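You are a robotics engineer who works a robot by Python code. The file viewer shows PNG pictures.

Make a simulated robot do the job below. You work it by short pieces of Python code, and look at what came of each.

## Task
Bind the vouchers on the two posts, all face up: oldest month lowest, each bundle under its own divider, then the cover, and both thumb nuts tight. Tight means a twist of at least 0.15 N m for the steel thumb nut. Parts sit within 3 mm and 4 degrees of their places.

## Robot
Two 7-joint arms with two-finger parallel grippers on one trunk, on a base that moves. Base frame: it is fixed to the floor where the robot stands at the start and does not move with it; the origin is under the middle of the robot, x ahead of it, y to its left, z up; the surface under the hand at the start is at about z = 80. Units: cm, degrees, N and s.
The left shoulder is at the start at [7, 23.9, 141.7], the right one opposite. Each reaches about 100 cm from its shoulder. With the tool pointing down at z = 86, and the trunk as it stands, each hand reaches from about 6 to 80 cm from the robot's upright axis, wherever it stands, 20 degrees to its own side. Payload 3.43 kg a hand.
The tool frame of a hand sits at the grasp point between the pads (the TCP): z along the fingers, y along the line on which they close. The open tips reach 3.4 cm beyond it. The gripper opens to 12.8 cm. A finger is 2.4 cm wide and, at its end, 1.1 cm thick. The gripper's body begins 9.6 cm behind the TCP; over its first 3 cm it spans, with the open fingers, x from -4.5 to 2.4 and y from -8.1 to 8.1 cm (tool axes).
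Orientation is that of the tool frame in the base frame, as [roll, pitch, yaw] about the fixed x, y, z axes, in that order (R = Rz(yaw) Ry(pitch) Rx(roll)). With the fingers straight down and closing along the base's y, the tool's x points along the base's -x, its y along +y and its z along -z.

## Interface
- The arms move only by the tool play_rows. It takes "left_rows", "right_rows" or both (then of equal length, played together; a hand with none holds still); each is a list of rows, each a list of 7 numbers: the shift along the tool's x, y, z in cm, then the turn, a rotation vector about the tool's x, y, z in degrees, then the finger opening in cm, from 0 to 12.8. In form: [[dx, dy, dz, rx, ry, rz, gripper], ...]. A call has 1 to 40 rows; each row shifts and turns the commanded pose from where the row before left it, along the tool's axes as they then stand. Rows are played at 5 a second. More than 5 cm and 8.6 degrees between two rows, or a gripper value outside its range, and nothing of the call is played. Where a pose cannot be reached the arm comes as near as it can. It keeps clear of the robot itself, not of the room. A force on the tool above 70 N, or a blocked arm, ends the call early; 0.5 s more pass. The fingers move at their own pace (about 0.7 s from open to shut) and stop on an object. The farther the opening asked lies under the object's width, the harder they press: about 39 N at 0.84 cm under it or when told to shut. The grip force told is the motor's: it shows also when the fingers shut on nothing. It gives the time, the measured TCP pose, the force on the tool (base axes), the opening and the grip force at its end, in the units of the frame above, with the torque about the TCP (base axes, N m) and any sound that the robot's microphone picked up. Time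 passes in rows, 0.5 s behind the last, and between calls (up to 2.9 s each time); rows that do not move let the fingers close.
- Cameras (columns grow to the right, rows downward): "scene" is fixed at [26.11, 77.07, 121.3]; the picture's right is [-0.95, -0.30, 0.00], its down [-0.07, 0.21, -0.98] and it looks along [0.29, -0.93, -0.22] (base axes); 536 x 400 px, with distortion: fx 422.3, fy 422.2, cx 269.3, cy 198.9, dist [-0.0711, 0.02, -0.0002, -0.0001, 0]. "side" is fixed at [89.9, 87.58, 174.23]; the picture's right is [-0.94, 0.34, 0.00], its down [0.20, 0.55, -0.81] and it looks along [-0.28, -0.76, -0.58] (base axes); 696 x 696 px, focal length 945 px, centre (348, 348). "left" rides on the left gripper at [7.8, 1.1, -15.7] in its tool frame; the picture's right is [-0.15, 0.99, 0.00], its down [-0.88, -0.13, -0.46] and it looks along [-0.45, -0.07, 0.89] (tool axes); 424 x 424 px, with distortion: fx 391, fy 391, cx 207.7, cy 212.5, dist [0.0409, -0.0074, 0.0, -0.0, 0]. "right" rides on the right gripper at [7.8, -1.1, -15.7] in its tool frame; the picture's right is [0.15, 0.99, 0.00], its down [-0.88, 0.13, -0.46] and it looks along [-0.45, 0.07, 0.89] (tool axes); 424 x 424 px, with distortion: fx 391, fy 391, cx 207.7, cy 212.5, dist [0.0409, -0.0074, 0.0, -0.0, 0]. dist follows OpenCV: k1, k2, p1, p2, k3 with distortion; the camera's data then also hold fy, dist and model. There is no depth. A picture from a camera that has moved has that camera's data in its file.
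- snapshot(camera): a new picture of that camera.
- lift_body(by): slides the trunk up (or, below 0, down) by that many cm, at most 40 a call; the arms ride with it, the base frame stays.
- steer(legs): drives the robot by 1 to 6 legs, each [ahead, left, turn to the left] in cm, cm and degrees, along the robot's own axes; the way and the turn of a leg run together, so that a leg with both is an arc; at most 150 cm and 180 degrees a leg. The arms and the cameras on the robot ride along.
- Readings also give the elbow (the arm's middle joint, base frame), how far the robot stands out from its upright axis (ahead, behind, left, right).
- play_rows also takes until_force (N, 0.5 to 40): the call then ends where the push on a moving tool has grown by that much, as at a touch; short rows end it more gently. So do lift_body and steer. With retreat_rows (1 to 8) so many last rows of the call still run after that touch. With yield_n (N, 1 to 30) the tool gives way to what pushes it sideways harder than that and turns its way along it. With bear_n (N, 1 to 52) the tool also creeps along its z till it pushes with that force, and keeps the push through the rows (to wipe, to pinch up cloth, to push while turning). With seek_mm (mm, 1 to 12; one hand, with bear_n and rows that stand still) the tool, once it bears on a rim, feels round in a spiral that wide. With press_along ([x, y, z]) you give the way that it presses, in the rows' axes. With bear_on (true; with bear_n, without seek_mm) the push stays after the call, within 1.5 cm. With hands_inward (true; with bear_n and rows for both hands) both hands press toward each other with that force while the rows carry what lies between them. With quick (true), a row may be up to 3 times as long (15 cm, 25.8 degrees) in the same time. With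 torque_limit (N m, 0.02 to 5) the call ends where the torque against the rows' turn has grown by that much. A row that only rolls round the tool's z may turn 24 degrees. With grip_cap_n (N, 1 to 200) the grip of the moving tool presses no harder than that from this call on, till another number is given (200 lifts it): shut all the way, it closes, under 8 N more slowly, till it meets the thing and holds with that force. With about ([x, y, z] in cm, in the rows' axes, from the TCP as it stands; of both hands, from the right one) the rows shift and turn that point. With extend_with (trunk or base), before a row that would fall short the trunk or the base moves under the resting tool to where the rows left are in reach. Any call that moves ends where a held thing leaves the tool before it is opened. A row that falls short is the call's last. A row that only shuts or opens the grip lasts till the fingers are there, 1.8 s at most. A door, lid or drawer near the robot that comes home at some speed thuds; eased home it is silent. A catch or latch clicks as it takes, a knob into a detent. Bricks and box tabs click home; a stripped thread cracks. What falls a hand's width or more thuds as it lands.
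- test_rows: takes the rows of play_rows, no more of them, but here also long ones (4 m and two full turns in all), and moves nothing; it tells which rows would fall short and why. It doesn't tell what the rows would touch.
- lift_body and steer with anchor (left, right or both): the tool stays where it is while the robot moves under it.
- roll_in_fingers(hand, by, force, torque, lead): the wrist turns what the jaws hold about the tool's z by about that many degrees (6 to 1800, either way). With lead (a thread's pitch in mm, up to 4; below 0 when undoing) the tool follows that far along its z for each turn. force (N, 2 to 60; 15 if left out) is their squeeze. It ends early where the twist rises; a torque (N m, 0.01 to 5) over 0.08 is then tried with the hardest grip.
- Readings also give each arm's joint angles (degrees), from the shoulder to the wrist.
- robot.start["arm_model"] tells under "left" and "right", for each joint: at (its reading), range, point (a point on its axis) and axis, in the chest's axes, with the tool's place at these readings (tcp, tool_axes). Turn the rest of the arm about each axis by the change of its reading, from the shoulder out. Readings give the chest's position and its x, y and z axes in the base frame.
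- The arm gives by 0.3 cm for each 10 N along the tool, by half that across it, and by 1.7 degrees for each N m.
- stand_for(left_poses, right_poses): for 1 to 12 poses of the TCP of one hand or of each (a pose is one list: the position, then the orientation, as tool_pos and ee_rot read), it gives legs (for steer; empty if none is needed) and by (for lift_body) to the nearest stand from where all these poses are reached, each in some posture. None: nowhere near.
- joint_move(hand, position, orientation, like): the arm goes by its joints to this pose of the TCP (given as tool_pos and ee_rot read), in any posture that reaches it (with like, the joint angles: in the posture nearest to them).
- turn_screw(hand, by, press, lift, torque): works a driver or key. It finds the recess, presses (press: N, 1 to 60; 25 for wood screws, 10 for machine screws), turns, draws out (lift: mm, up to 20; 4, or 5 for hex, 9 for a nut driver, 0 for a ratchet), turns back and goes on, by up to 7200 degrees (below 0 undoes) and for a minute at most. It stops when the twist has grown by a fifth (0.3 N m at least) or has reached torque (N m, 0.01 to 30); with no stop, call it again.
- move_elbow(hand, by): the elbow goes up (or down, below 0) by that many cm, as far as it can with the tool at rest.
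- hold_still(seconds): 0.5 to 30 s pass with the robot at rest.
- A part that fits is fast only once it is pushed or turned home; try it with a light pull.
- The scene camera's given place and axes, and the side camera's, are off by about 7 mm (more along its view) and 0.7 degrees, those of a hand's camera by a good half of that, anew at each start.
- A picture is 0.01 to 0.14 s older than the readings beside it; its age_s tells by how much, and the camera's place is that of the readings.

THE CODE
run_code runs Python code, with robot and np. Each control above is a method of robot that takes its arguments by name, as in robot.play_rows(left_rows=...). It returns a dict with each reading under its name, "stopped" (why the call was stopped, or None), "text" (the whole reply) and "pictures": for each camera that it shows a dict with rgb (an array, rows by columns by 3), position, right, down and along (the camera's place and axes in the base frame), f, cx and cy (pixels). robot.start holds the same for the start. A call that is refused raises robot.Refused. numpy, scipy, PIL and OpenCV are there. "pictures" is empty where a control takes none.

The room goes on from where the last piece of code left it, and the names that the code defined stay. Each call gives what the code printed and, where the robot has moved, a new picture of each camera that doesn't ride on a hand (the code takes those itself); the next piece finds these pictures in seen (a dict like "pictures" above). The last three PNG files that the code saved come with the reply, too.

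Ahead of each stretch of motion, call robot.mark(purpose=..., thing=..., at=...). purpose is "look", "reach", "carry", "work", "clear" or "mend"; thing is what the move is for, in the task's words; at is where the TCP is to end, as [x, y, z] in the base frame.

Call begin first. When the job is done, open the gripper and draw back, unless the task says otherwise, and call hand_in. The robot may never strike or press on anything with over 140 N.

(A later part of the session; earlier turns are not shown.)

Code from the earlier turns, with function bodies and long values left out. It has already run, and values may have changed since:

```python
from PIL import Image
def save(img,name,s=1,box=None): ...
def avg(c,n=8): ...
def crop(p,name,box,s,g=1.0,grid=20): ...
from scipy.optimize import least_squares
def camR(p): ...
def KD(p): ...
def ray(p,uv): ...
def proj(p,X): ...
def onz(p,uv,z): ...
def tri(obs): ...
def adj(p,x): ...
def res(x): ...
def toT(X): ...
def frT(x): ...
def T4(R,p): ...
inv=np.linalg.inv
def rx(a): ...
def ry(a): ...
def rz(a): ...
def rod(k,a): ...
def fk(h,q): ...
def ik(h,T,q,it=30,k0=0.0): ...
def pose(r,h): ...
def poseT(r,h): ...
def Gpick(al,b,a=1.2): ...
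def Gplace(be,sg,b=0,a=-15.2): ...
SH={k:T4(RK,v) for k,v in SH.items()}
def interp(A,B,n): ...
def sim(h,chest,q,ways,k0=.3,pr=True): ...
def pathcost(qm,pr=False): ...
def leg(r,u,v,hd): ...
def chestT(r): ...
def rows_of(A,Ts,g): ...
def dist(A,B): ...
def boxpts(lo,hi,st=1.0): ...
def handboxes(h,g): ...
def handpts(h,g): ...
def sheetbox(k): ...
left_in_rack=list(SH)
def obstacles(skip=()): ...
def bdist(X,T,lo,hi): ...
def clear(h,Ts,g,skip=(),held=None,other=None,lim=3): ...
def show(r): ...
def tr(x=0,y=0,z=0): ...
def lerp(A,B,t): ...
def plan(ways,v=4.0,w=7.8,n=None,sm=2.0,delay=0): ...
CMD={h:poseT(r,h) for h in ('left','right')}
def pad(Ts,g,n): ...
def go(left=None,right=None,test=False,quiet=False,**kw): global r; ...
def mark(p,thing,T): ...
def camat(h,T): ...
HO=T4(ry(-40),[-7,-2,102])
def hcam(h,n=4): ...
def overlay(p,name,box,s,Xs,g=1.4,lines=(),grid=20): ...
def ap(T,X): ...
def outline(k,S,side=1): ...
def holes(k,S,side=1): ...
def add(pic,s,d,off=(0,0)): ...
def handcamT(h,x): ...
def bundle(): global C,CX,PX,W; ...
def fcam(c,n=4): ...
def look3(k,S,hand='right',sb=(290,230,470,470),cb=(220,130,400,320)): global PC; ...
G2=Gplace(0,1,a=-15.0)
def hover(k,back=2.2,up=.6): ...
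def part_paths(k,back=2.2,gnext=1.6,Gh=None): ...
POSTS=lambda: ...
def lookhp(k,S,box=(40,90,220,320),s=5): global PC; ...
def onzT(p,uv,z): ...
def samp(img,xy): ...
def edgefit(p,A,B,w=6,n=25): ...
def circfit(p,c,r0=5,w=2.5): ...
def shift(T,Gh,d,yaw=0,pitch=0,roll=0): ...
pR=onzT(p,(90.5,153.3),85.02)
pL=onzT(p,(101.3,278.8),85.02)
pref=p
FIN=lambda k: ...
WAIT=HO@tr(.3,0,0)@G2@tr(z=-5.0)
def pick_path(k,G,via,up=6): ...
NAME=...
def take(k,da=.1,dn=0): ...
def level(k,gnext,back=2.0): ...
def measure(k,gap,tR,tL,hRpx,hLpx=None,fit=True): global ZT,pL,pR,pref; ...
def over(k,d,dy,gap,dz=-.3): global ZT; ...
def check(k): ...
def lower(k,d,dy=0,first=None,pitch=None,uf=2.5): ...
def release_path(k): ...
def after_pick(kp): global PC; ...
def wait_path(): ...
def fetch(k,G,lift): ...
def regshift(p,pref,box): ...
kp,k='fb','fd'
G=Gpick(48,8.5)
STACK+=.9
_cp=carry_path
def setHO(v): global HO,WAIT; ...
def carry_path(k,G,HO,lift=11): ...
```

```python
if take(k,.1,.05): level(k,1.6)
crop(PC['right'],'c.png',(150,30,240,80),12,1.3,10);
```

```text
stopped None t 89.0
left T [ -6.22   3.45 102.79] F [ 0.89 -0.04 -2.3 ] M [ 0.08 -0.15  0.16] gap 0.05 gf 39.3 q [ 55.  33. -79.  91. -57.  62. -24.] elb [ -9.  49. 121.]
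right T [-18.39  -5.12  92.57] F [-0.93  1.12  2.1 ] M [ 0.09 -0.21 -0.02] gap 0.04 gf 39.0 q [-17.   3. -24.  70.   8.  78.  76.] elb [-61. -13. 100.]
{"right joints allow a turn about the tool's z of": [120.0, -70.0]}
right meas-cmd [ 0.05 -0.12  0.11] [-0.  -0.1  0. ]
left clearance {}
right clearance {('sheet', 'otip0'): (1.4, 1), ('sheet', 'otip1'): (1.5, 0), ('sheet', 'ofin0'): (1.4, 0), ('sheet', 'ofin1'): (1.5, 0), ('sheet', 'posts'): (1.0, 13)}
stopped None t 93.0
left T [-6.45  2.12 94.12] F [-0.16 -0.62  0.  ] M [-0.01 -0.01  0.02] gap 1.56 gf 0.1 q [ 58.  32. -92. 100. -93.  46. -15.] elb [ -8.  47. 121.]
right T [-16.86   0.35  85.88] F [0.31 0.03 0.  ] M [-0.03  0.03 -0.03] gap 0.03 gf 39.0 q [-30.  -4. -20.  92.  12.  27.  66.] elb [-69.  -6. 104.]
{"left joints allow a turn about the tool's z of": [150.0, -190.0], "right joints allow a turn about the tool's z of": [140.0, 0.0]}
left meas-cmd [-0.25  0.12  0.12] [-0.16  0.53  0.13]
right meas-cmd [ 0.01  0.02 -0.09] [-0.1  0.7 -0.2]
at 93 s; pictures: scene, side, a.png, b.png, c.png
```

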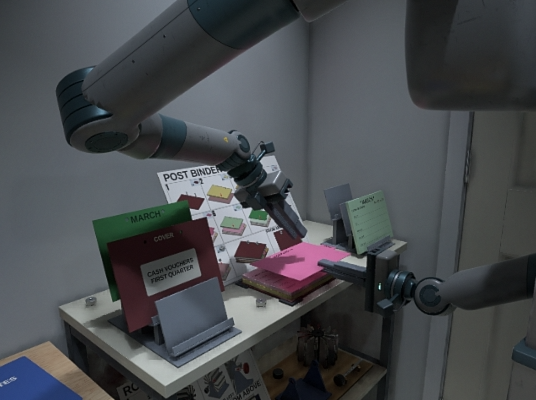

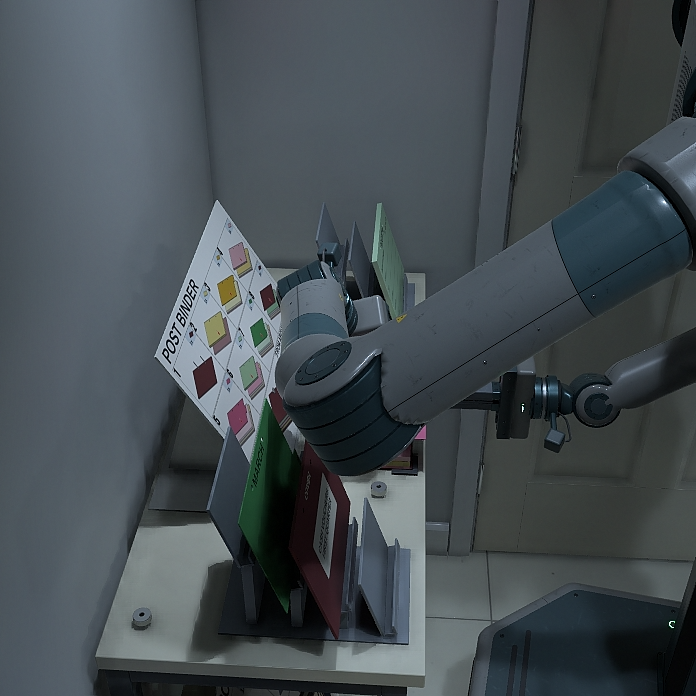

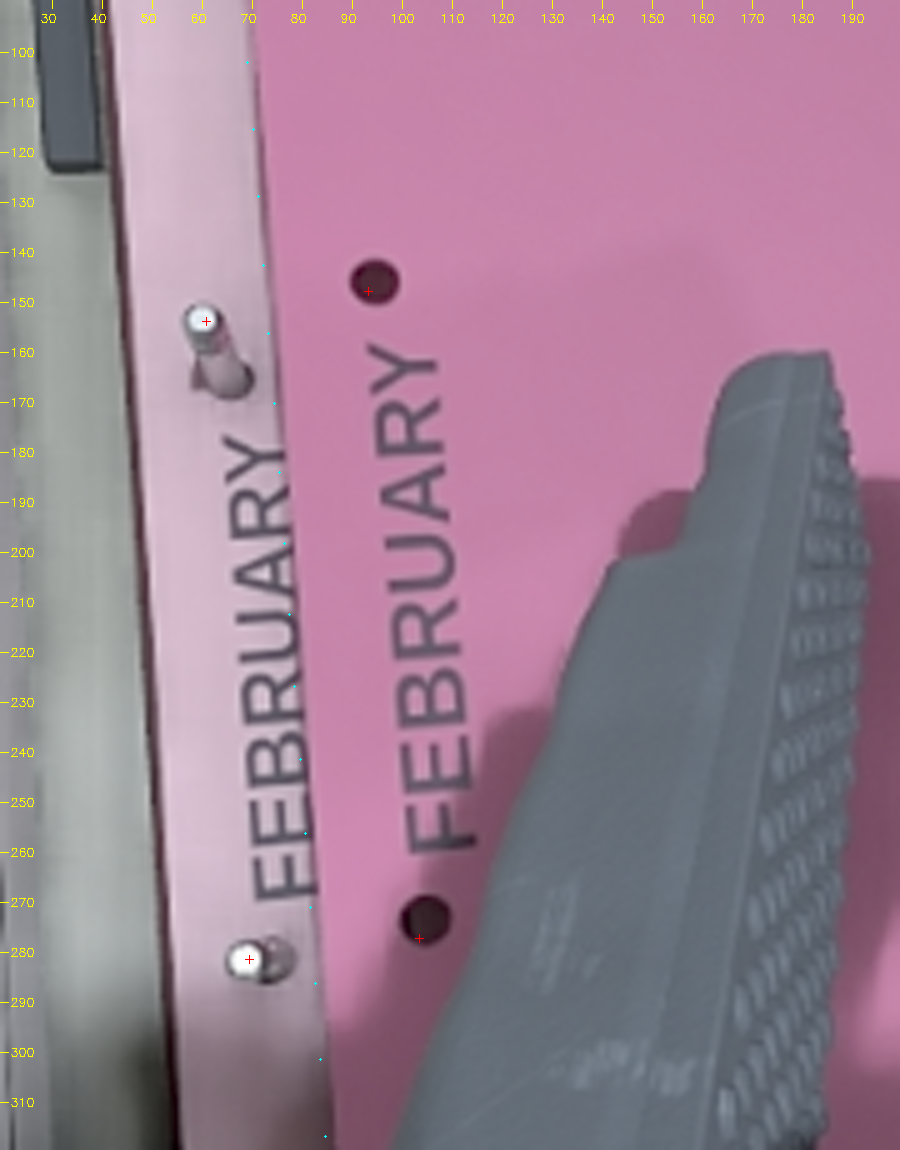

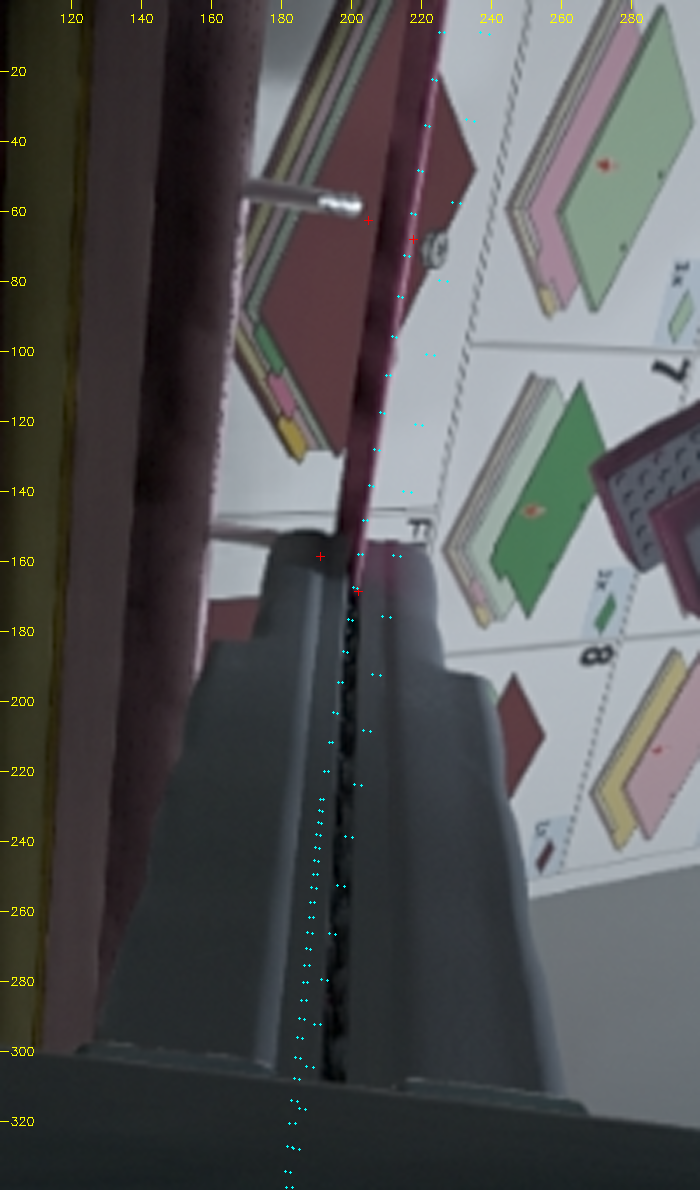

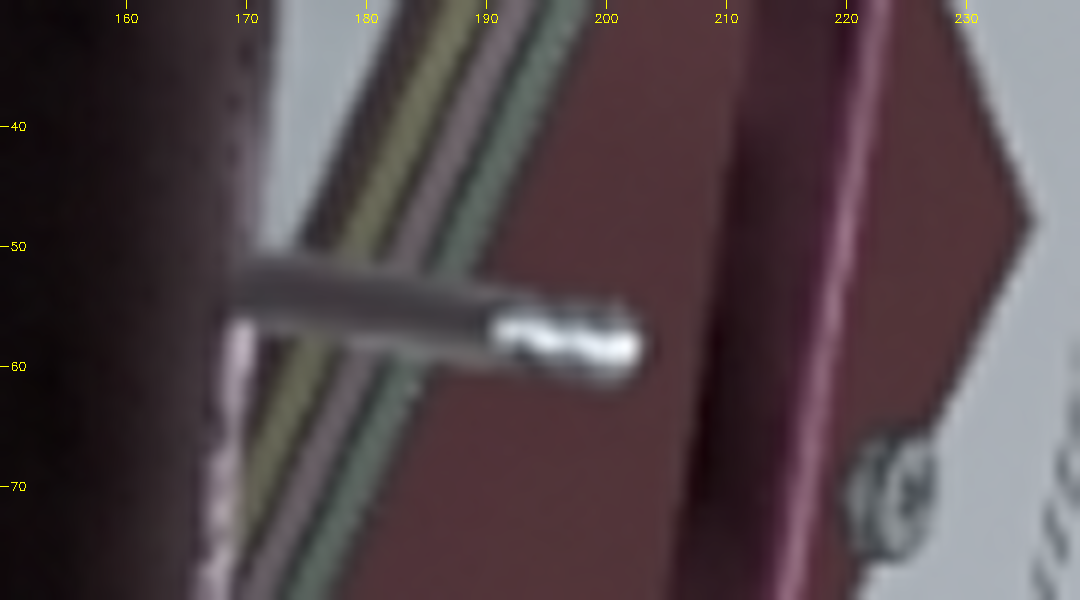

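```python
def holefit(p,c0,r0=5.1):
    """centre of a hole: fit of the rim as met from outside, by the sheet's hue"""
    c=np.array(c0,float)
    for it in range(3):
        E=[]
        for a in np.linspace(0,2*np.pi,36,endpoint=False):
            d=np.array([np.cos(a),np.sin(a)]);s=np.arange(9,1,-.1);v=samp(p['f32'],c+s[:,None]*d);ref=v[:8].mean(0)
            e=np.linalg.norm(v-ref,axis=1)/np.linalg.norm(ref);i=np.argmax(e>.25)
            if e.max()>.25:E.append(c+d*s[i])
        E=np.array(E);x=least_squares(lambda x:np.linalg.norm(E-x[:2],axis=1)-x[2],[*c,r0],loss='soft_l1',f_scale=.3).x;c=x[:2]
    return c,x[2]
def check(k):
    lookhp(k,CMD['right']@inv(G2),box=(20,90,200,320));p=PC['left']
    sh,cc=regshift(p,pref,None);D=[]
    for P_ in (pL,pR):
        c0=proj(pref,frT([P_[0],P_[1],ZT]))[0]+sh;c,rr=holefit(p,c0);D.append((P_-onzT(pref,c-sh,ZT))[:2]);print(c0,c,round(rr,2),D[-1])
    a=crop(p,'c.png',(40,135,85,170),16,1.2,10);b=crop(p,'c.png',(45,265,90,300),16,1.2,10);Image.fromarray(np.hstack([a,b])).save('c.png')
    d=np.mean(D,0);dy=np.degrees(-(D[0][0]-D[1][0])/8);print('reg',sh,cc,'move',d,dy);return d,dy
d,dy=measure(k,.42,(60,153.5),(68.6,281.3),(94.5,145.8),(104.7,273.5))
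if abs(dy)<.4:dy=0
if abs(d[0]-2)<.4 and abs(d[1])<.7 and abs(dy)<1.5: d,dy=over(k,d,dy,.42,dz=-.05)
```

```text
tips [ 59.97 153.48] 2.404652411087788 [ 68.78 281.51] 2.8434338566059596
[ 0.18 -3.7  85.02] [ 0.17  4.34 85.02] 8.033242376603312
hole [ 94.57 145.98] 4.79355057814056 [-1.96 -3.94 85.54]
sheet yaw 0.58 post yaw 0.07 0.03512182287284549
left hole off [ 2.11  0.22 -0.52] 5.1744730483355585
move [2.17 0.24] yaw -0.5037219086320917
stopped None t 94.2
left T [-6.45  2.14 94.12] F [ 0.34 -0.28  0.  ] M [-0.    0.01  0.02] gap 1.56 gf 0.1 q [ 58.  32. -92. 100. -93.  46. -15.] elb [ -8.  48. 121.]
right T [-14.69   0.73  85.65] F [ 0.08 -0.18  0.1 ] M [-0.01  0.02  0.02] gap 0.03 gf 38.8 q [-28.  -6. -19.  90.  12.  26.  65.] elb [-67.  -5. 103.]
{"right joints allow a turn about the tool's z of": [140.0, -10.0]}
right meas-cmd [ 0.01  0.03 -0.27] [-0.09  0.8  -0.2 ]
[ 68.12 280.99] [ 68.21 281.16] 5.41 [ 0.   -0.01]
[ 59.18 150.58] [ 60.5  150.49] 5.16 [0.08 0.  ]
reg [ 0.17 -0.56] 0.9857546250542888 move [ 0.04 -0.  ] 0.5150759474409594
at 94 s; pictures: scene, side, a.png, b.png, c.png
```

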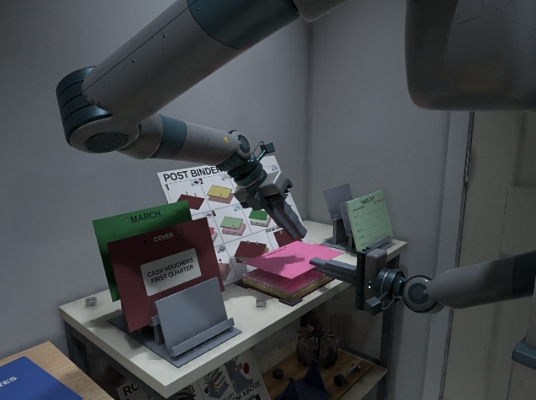

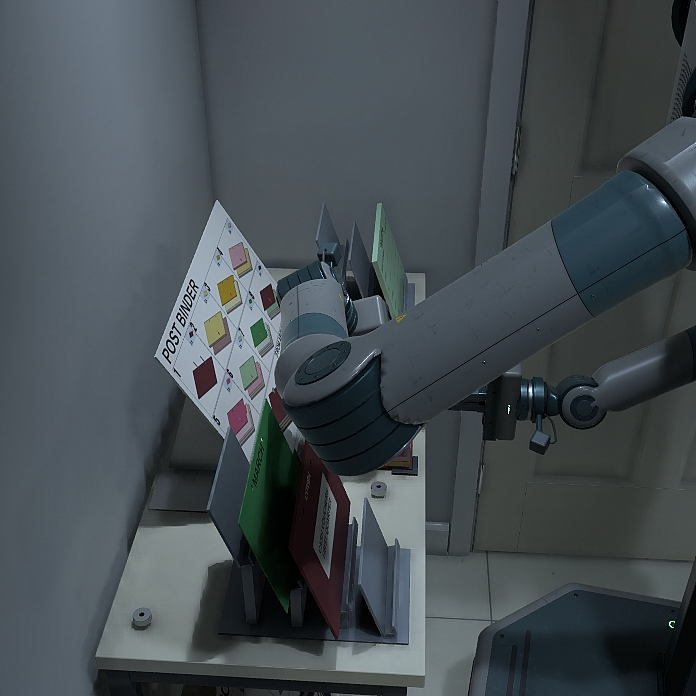

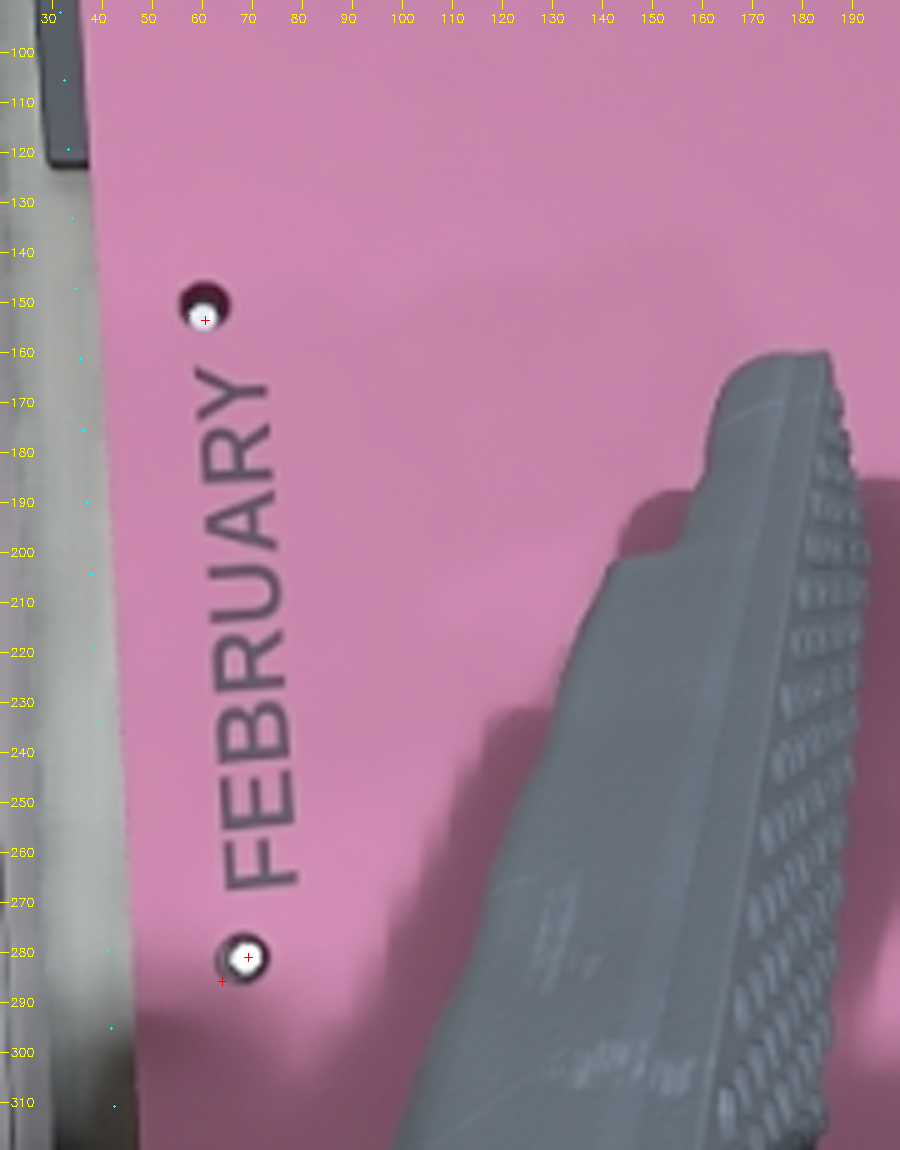

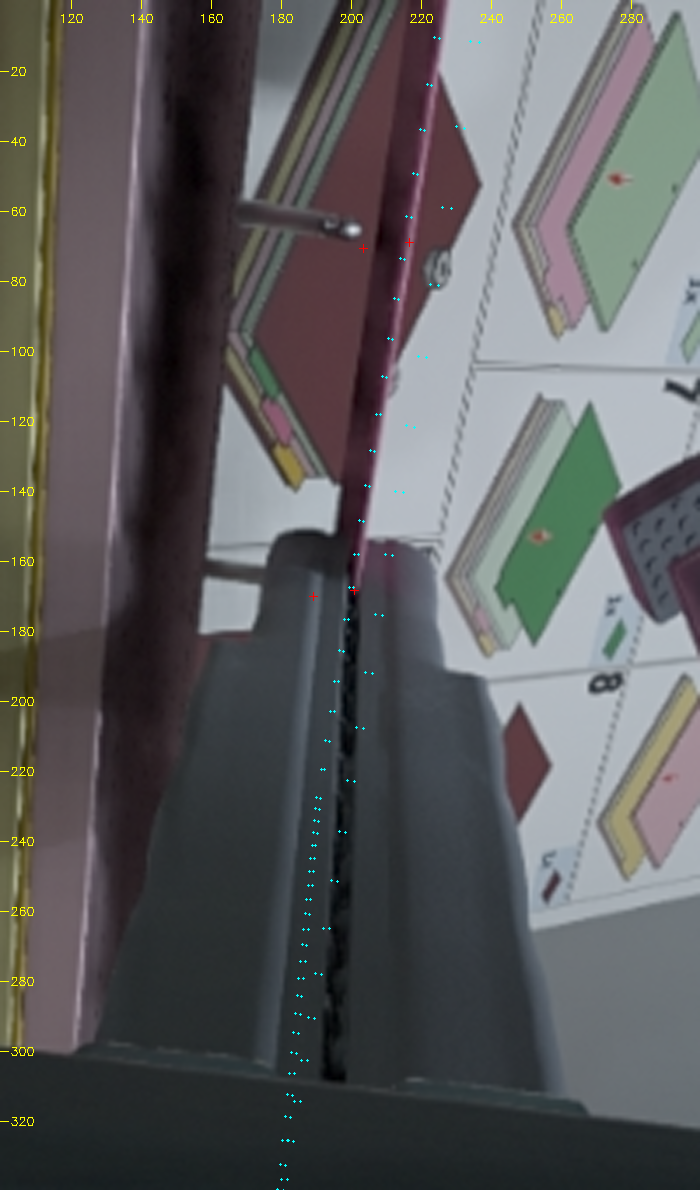

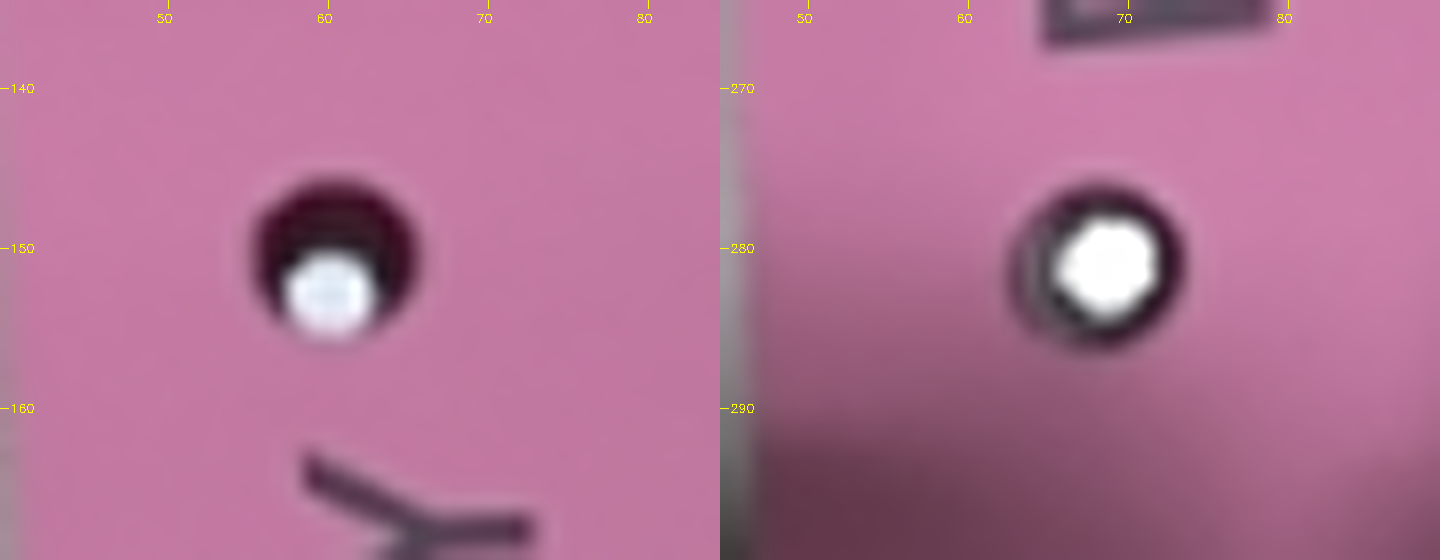

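```python
lower(k,[.05,.02],dy=.35,uf=4.5)
```

```text
total 2.248163058604362 gap 0.37000000000000455 ztcp 84.5875650344185
stopped stopped in row 8 (right hand): the force on the tool changed by as much as was asked; the commanded pose now lies on the row's line, as far along as the tool got t 96.3
left T [-6.45  2.11 94.11] F [ 0.6   0.38 -0.4 ] M [ 0.03 -0.01 -0.02] gap 1.56 gf 0.0 q [ 58.  32. -92. 100. -93.  46. -15.] elb [ -8.  48. 122.]
right T [-14.74   0.56  84.93] F [-0.52  0.43  0.1 ] M [-0.01  0.1  -0.01] gap 0.04 gf 39.5 q [-27.  -5. -20.  88.  13.  28.  66.] elb [-67.  -6. 102.]
{"right joints allow a turn about the tool's z of": [140.0, -20.0], 'stopped in row 8 (right hand)': "the force on the tool changed by as much as was asked; the commanded pose now lies on the row's line, as far along as the tool got"}
right meas-cmd [-0.12 -0.08  0.34] [ 0.12 -3.1  -0.05]
at 96 s; pictures: scene, side, a.png, b.png, c.png
```

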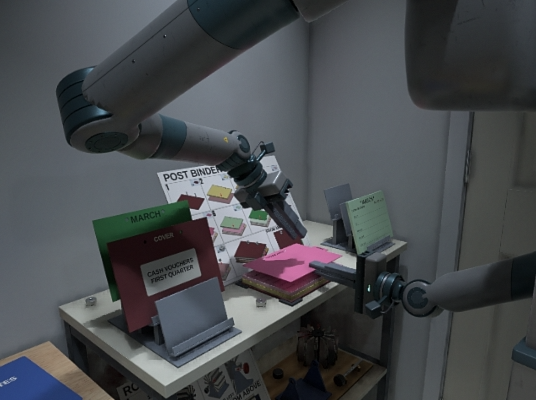

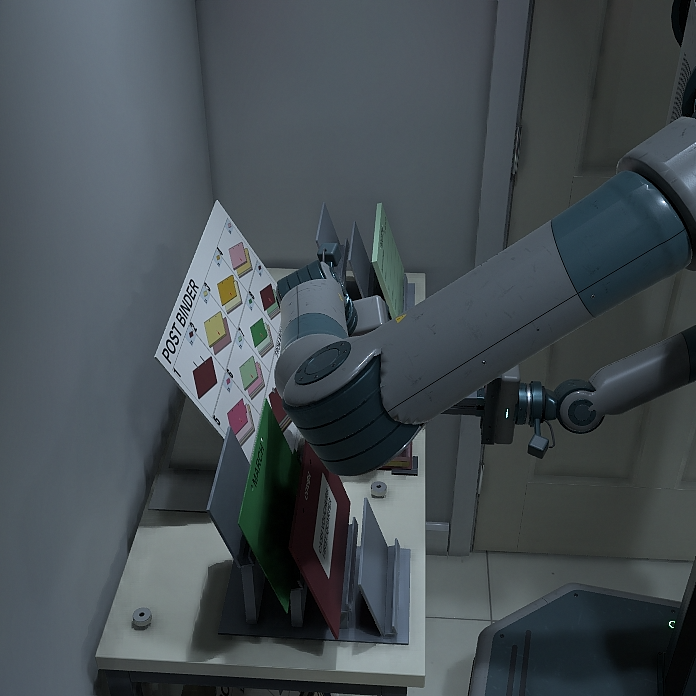

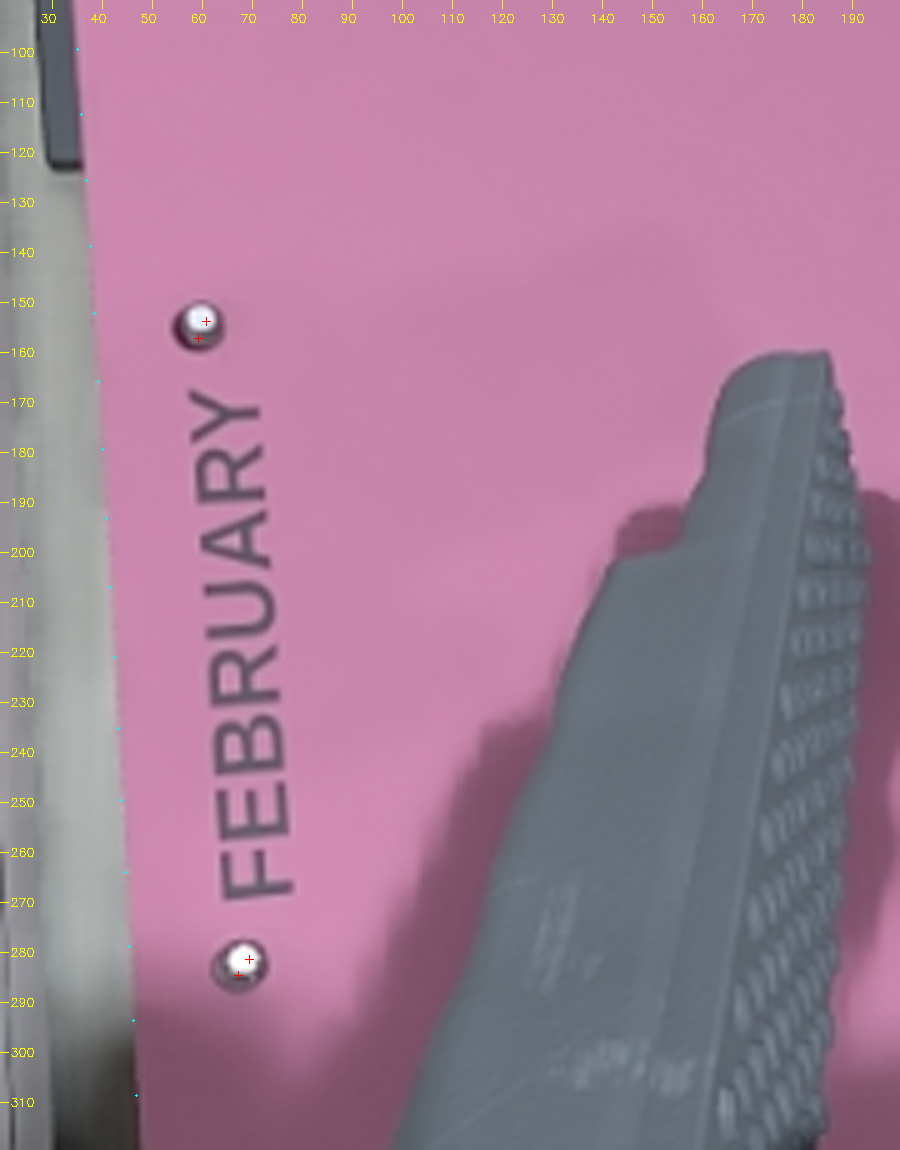

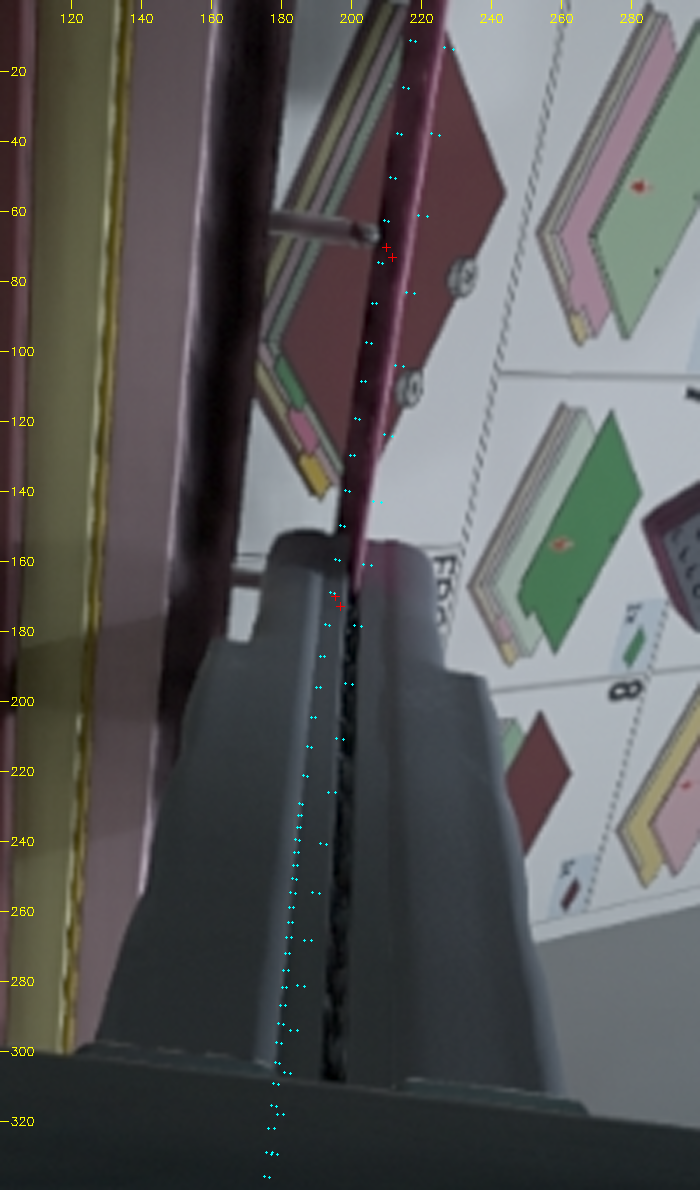

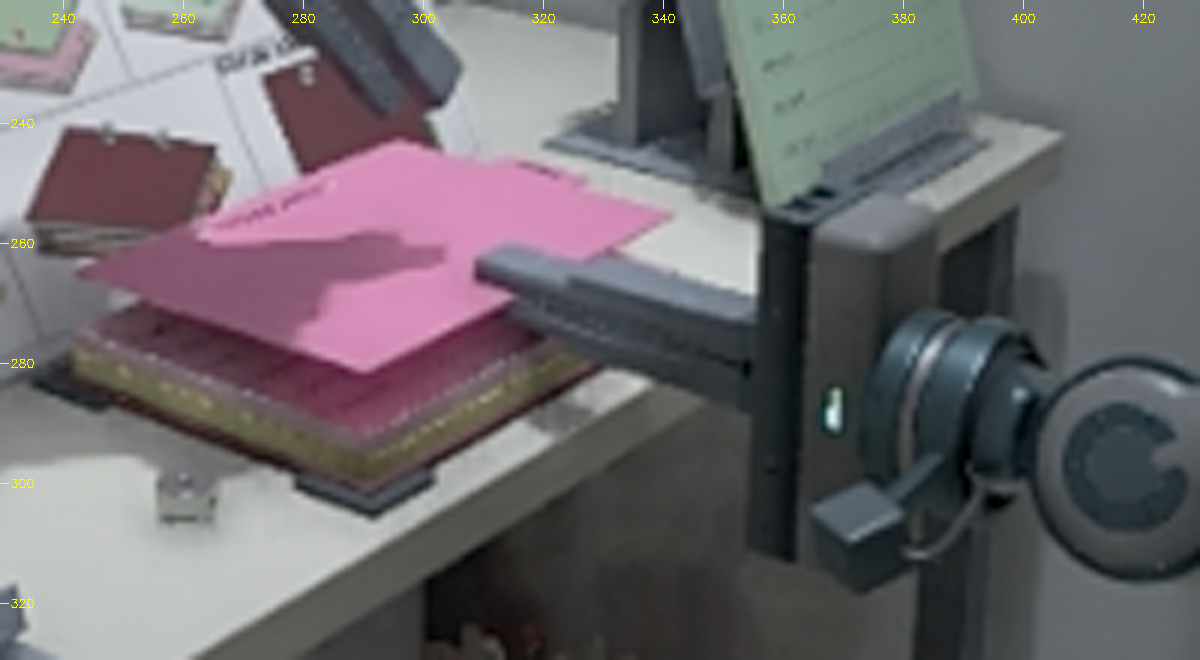

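```python
A=CMD['right']=tr(0.05,.05,.12)@CMD['right']@T4(rx(-.4),[0,0,0])
Ts=[shift(A,G2,[-.09,-.05,0])]+[shift(A,G2,[-.11,-.05,-1.3*t],pitch=3.2*t) for t in (.1,.28,.46,.64,.82,1)]
go(right=(Ts,0),until_force=8)
lookhp(k,CMD['right']@inv(G2),box=(20,90,200,320))
```

```text
stopped None t 98.5
left T [-6.43  2.13 94.08] F [0.28 0.34 0.6 ] M [-0.   -0.02  0.02] gap 1.56 gf 0.1 q [ 58.  32. -92. 100. -93.  46. -15.] elb [ -8.  48. 122.]
right T [-14.73   0.56  84.38] F [ 0.16 -0.37  0.2 ] M [0.03 0.05 0.01] gap 0.04 gf 39.2 q [-28.  -5. -19.  90.  13.  24.  65.] elb [-67.  -6. 103.]
{"right joints allow a turn about the tool's z of": [150.0, -10.0]}
right meas-cmd [ 0.05  0.   -0.21] [ 0.01 -0.    0.11]
at 98 s; pictures: scene, side, a.png, b.png
```

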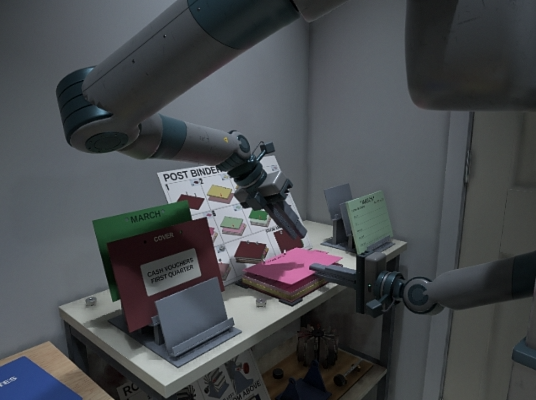

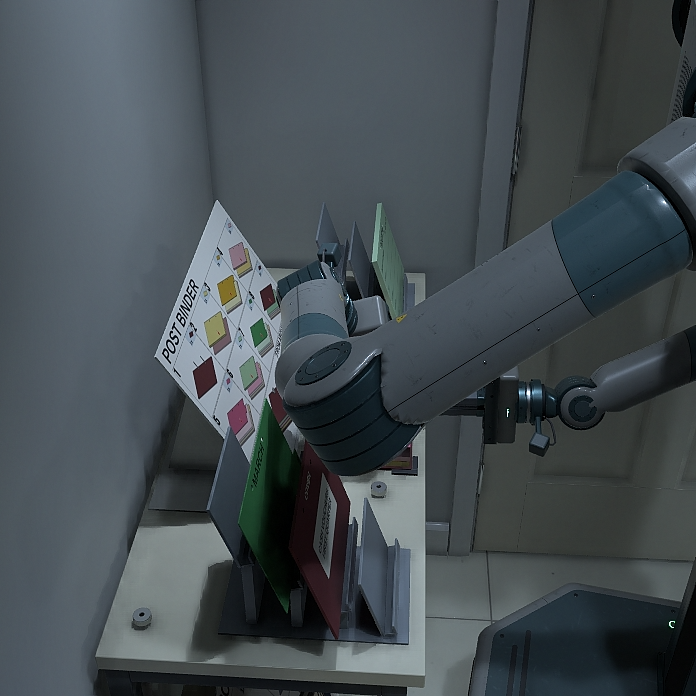

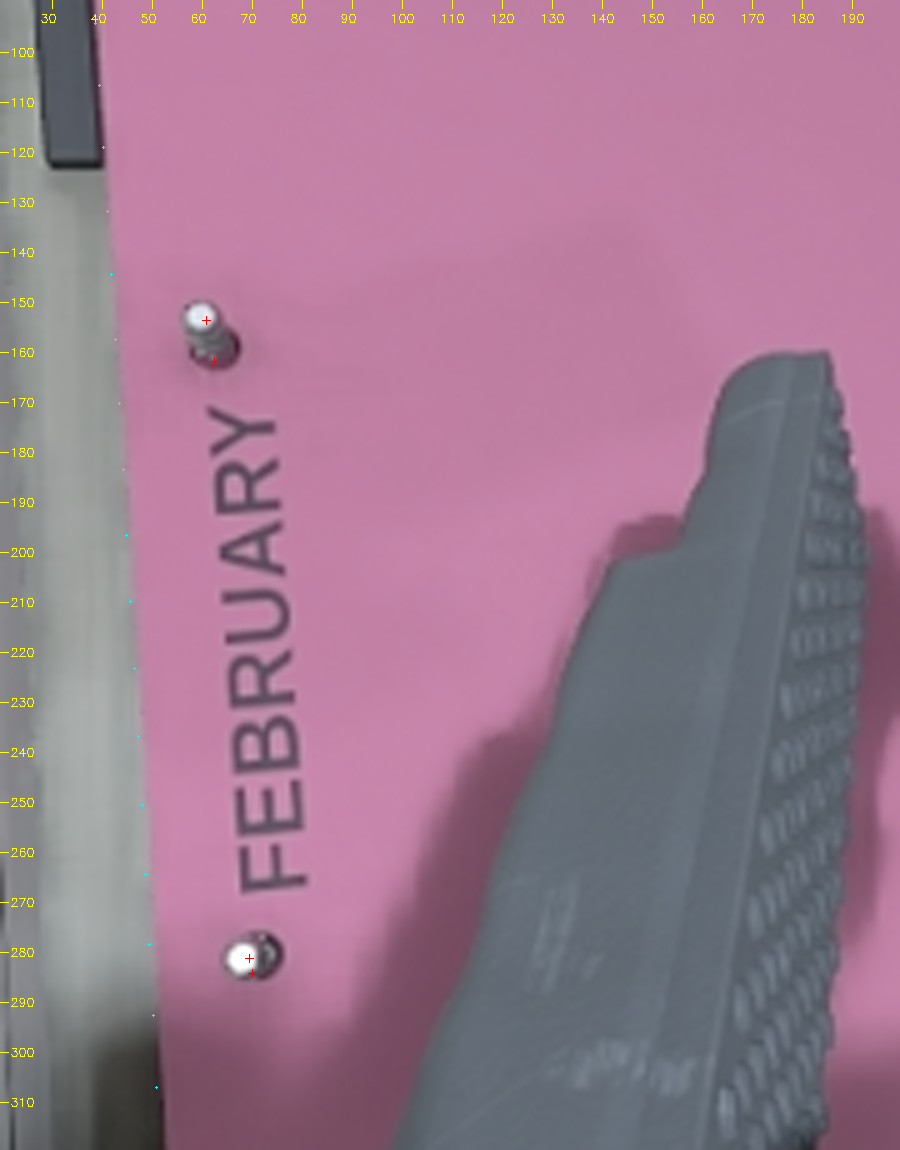

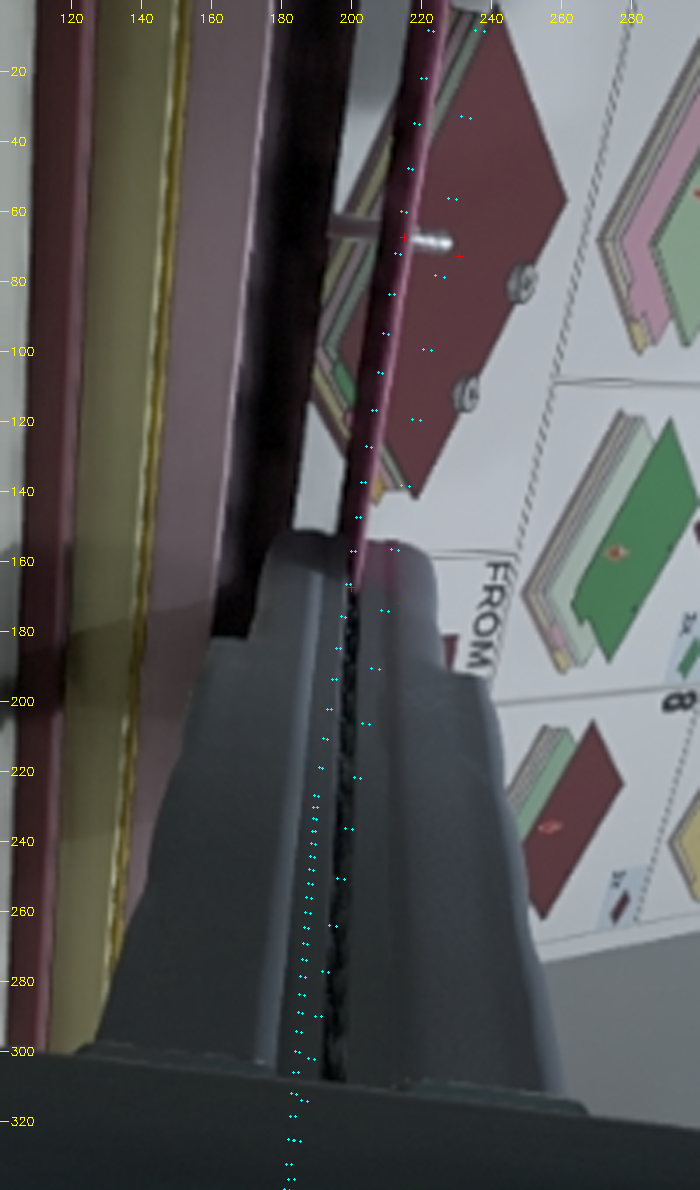

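```python
kp,k='fd','mb';G=Gpick(55,6);setHO(-2)
pl=pick_path(k,G,[(.5,[-5.5,-16,100.5])]);pr_,go_=release_path(kp)
clear('left',pl,2.7,lim=3.5)
mark('reach',NAME[k],pl[-1])
go(left=([CMD['left']]+pl,[1.6]+[2.7]*len(pl)),right=(pr_,go_));after_pick(kp)
```

```text
left clearance {('tip', 'mb'): (0.9, 13), ('tip', 'backjb'): (2.2, 13), ('fin', 'backjb'): (1.5, 13), ('fin', 'mb'): (0.9, 13), ('tip', 'backmb'): (1.3, 13)}
stopped None t 103.0
left T [ -6.92 -26.71  95.19] F [-0.96  0.45  0.2 ] M [-0.01  0.04 -0.03] gap 2.75 gf 0.1 q [ 60.  -7. -90.  64. -92.  49. -14.] elb [ -8.  19. 121.]
right T [-18.41   0.68  84.58] F [ 0.3  -0.19 -0.6 ] M [-0.   -0.04  0.01] gap 1.23 gf 0.0 q [-32.  -4. -20.  92.  13.  26.  65.] elb [-70.  -6. 104.]
{"left joints allow a turn about the tool's z of": [150.0, -190.0], "right joints allow a turn about the tool's z of": [150.0, 0.0]}
left meas-cmd [-0.25  0.04  0.07] [-0.06  0.56  0.13]
right meas-cmd [-0.04  0.12 -0.01] [0.11 0.4  0.01]
at 103 s; pictures: scene, side, a.png, b.png, c.png
```

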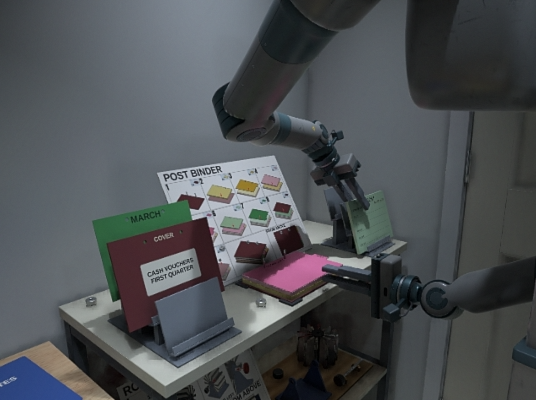

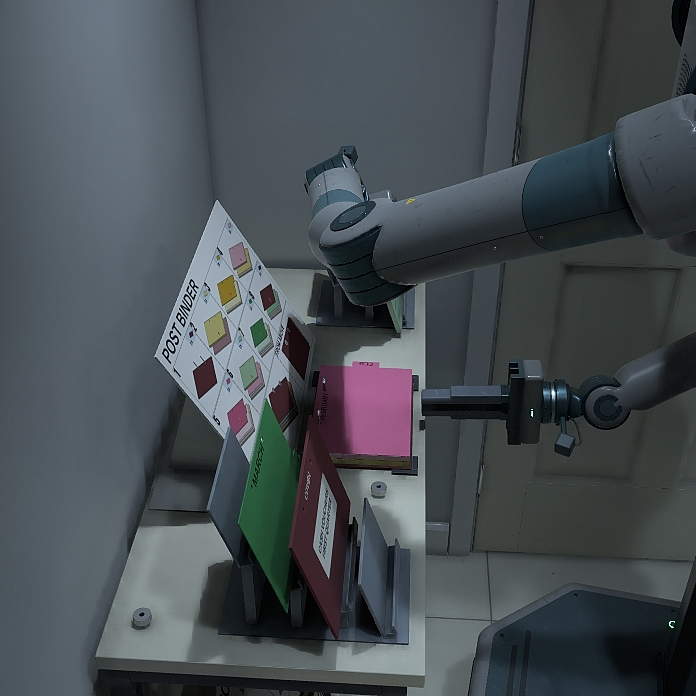

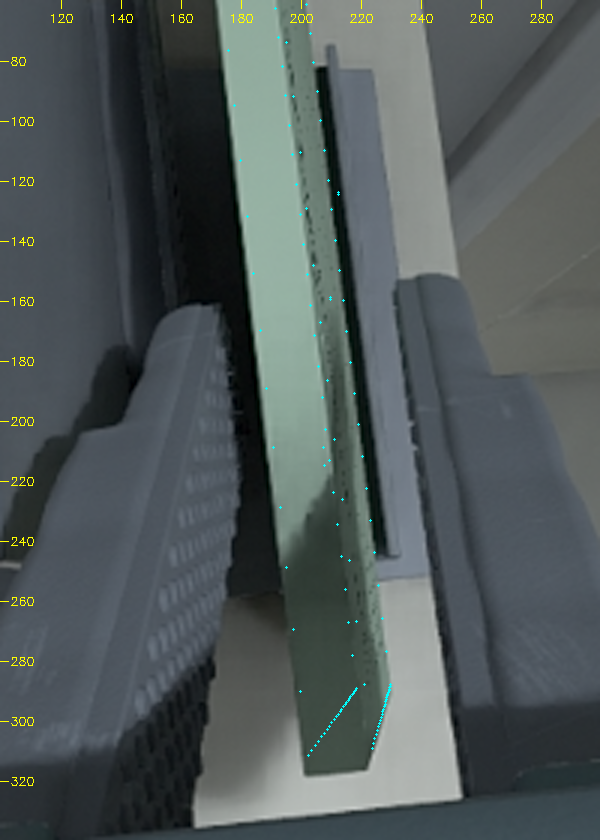

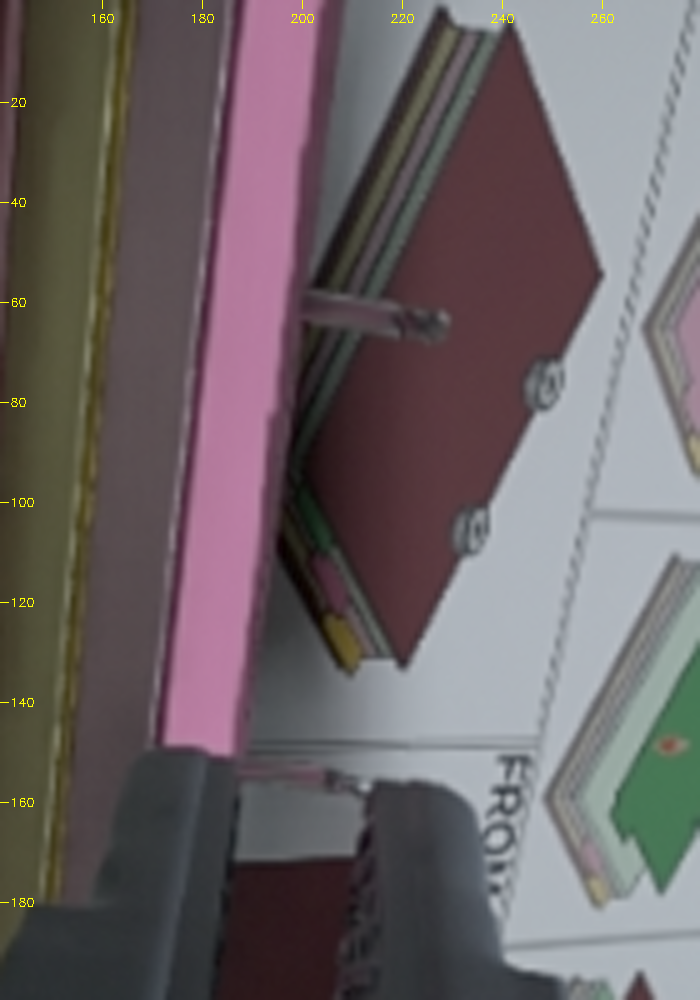

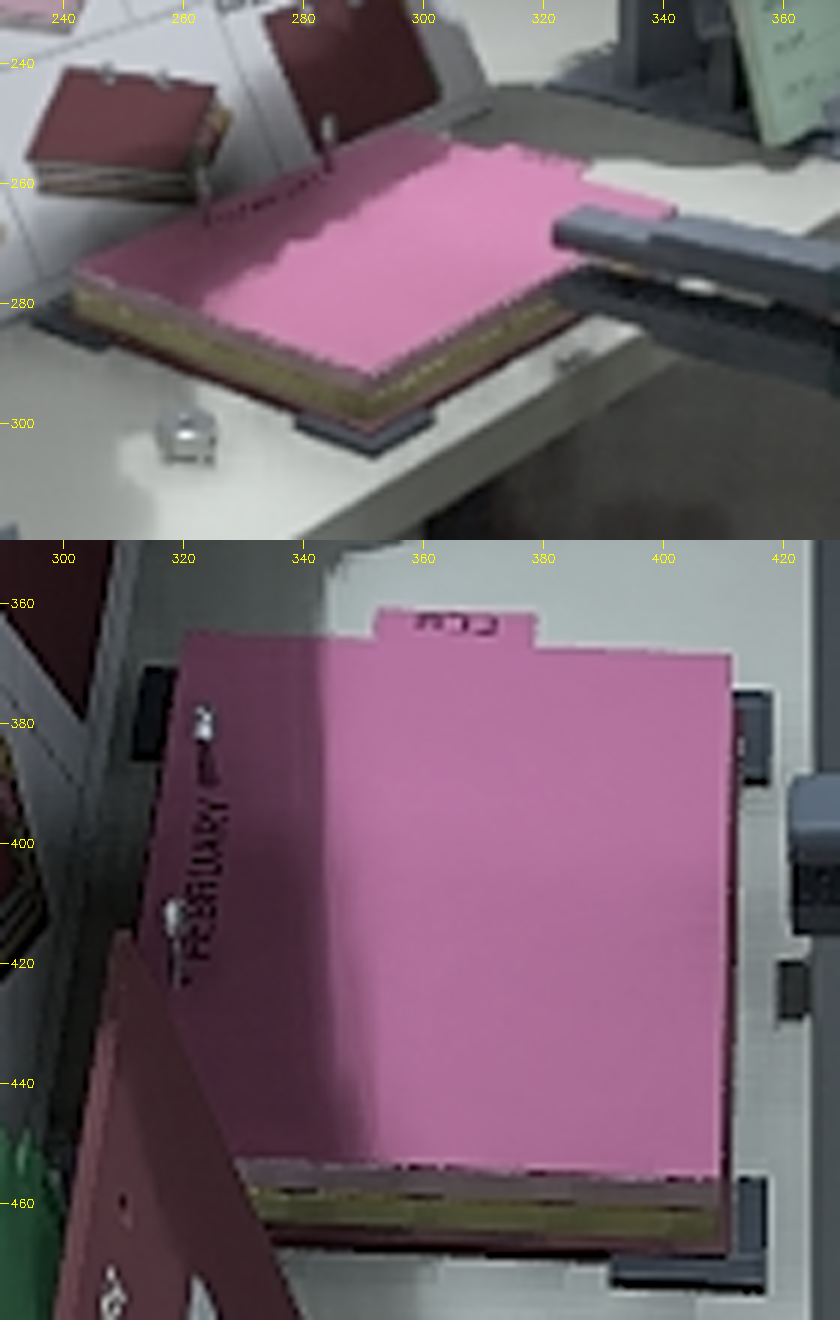

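```python
STACK+=.1
_cp2=carry_path
def carry_path(k,G,HO,lift=11):
    S=SH[k]
    if k=='mb': return plan([CMD['left'],S@tr(4.2)@G,S@tr(8.5,7,.8)@G,S@tr(8.5,16,1.5)@G,HO@G],v=[2,3.6,4,3.6])
    return _cp2(k,G,HO,lift)
fetch(k,G,0)
```

```text
left clearance {('sheet', 'lipjb'): (2.4, 0), ('sheet', 'backmb'): (0.3, 0), ('sheet', 'otip1'): (2.8, 8), ('sheet', 'otip0'): (2.9, 9)}
stopped None t 103.5
left T [ -6.74 -26.73  95.12] F [ 1.05  0.35 -0.5 ] M [-0.01 -0.11  0.1 ] gap 0.9 gf 38.9 q [ 60.  -7. -90.  64. -92.  48. -13.] elb [ -8.  19. 121.]
right T [-18.4    0.7   84.57] F [ 0.33 -0.51  0.4 ] M [ 0.03 -0.01  0.  ] gap 1.23 gf 0.2 q [-32.  -4. -20.  92.  13.  26.  65.] elb [-70.  -6. 104.]
{'left_mean force': [0.96, -0.17, -0.08], 'right_mean force': [0.08, -0.04, 0.21], "left joints allow a turn about the tool's z of": [150.0, -190.0]}
left meas-cmd [-0.06  0.02 -0.  ] [-0.01  0.31  0.39]
stopped None t 107.7
left T [ -6.37   4.06 102.96] F [ 0.44 -0.24 -1.8 ] M [ 0.11 -0.1   0.  ] gap 0.9 gf 38.7 q [ 57.  31. -79.  88. -59.  70. -22.] elb [ -8.  47. 121.]
right T [-22.11  -1.87  89.3 ] F [-1.51  0.2  -0.4 ] M [ 0.02  0.03 -0.03] gap 3.37 gf 0.1 q [-17.   0. -26.  61.   7.  86.  74.] elb [-61. -11. 100.]
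{"left joints allow a turn about the tool's z of": [150.0, -240.0], "right joints allow a turn about the tool's z of": [120.0, -70.0]}
left meas-cmd [-0.29  0.06  0.19] [-0.02  0.52  0.11]
right meas-cmd [-0.02  0.13 -0.04] [0.3 0.3 0. ]
at 108 s; pictures: scene, side, a.png, b.png, c.png
```

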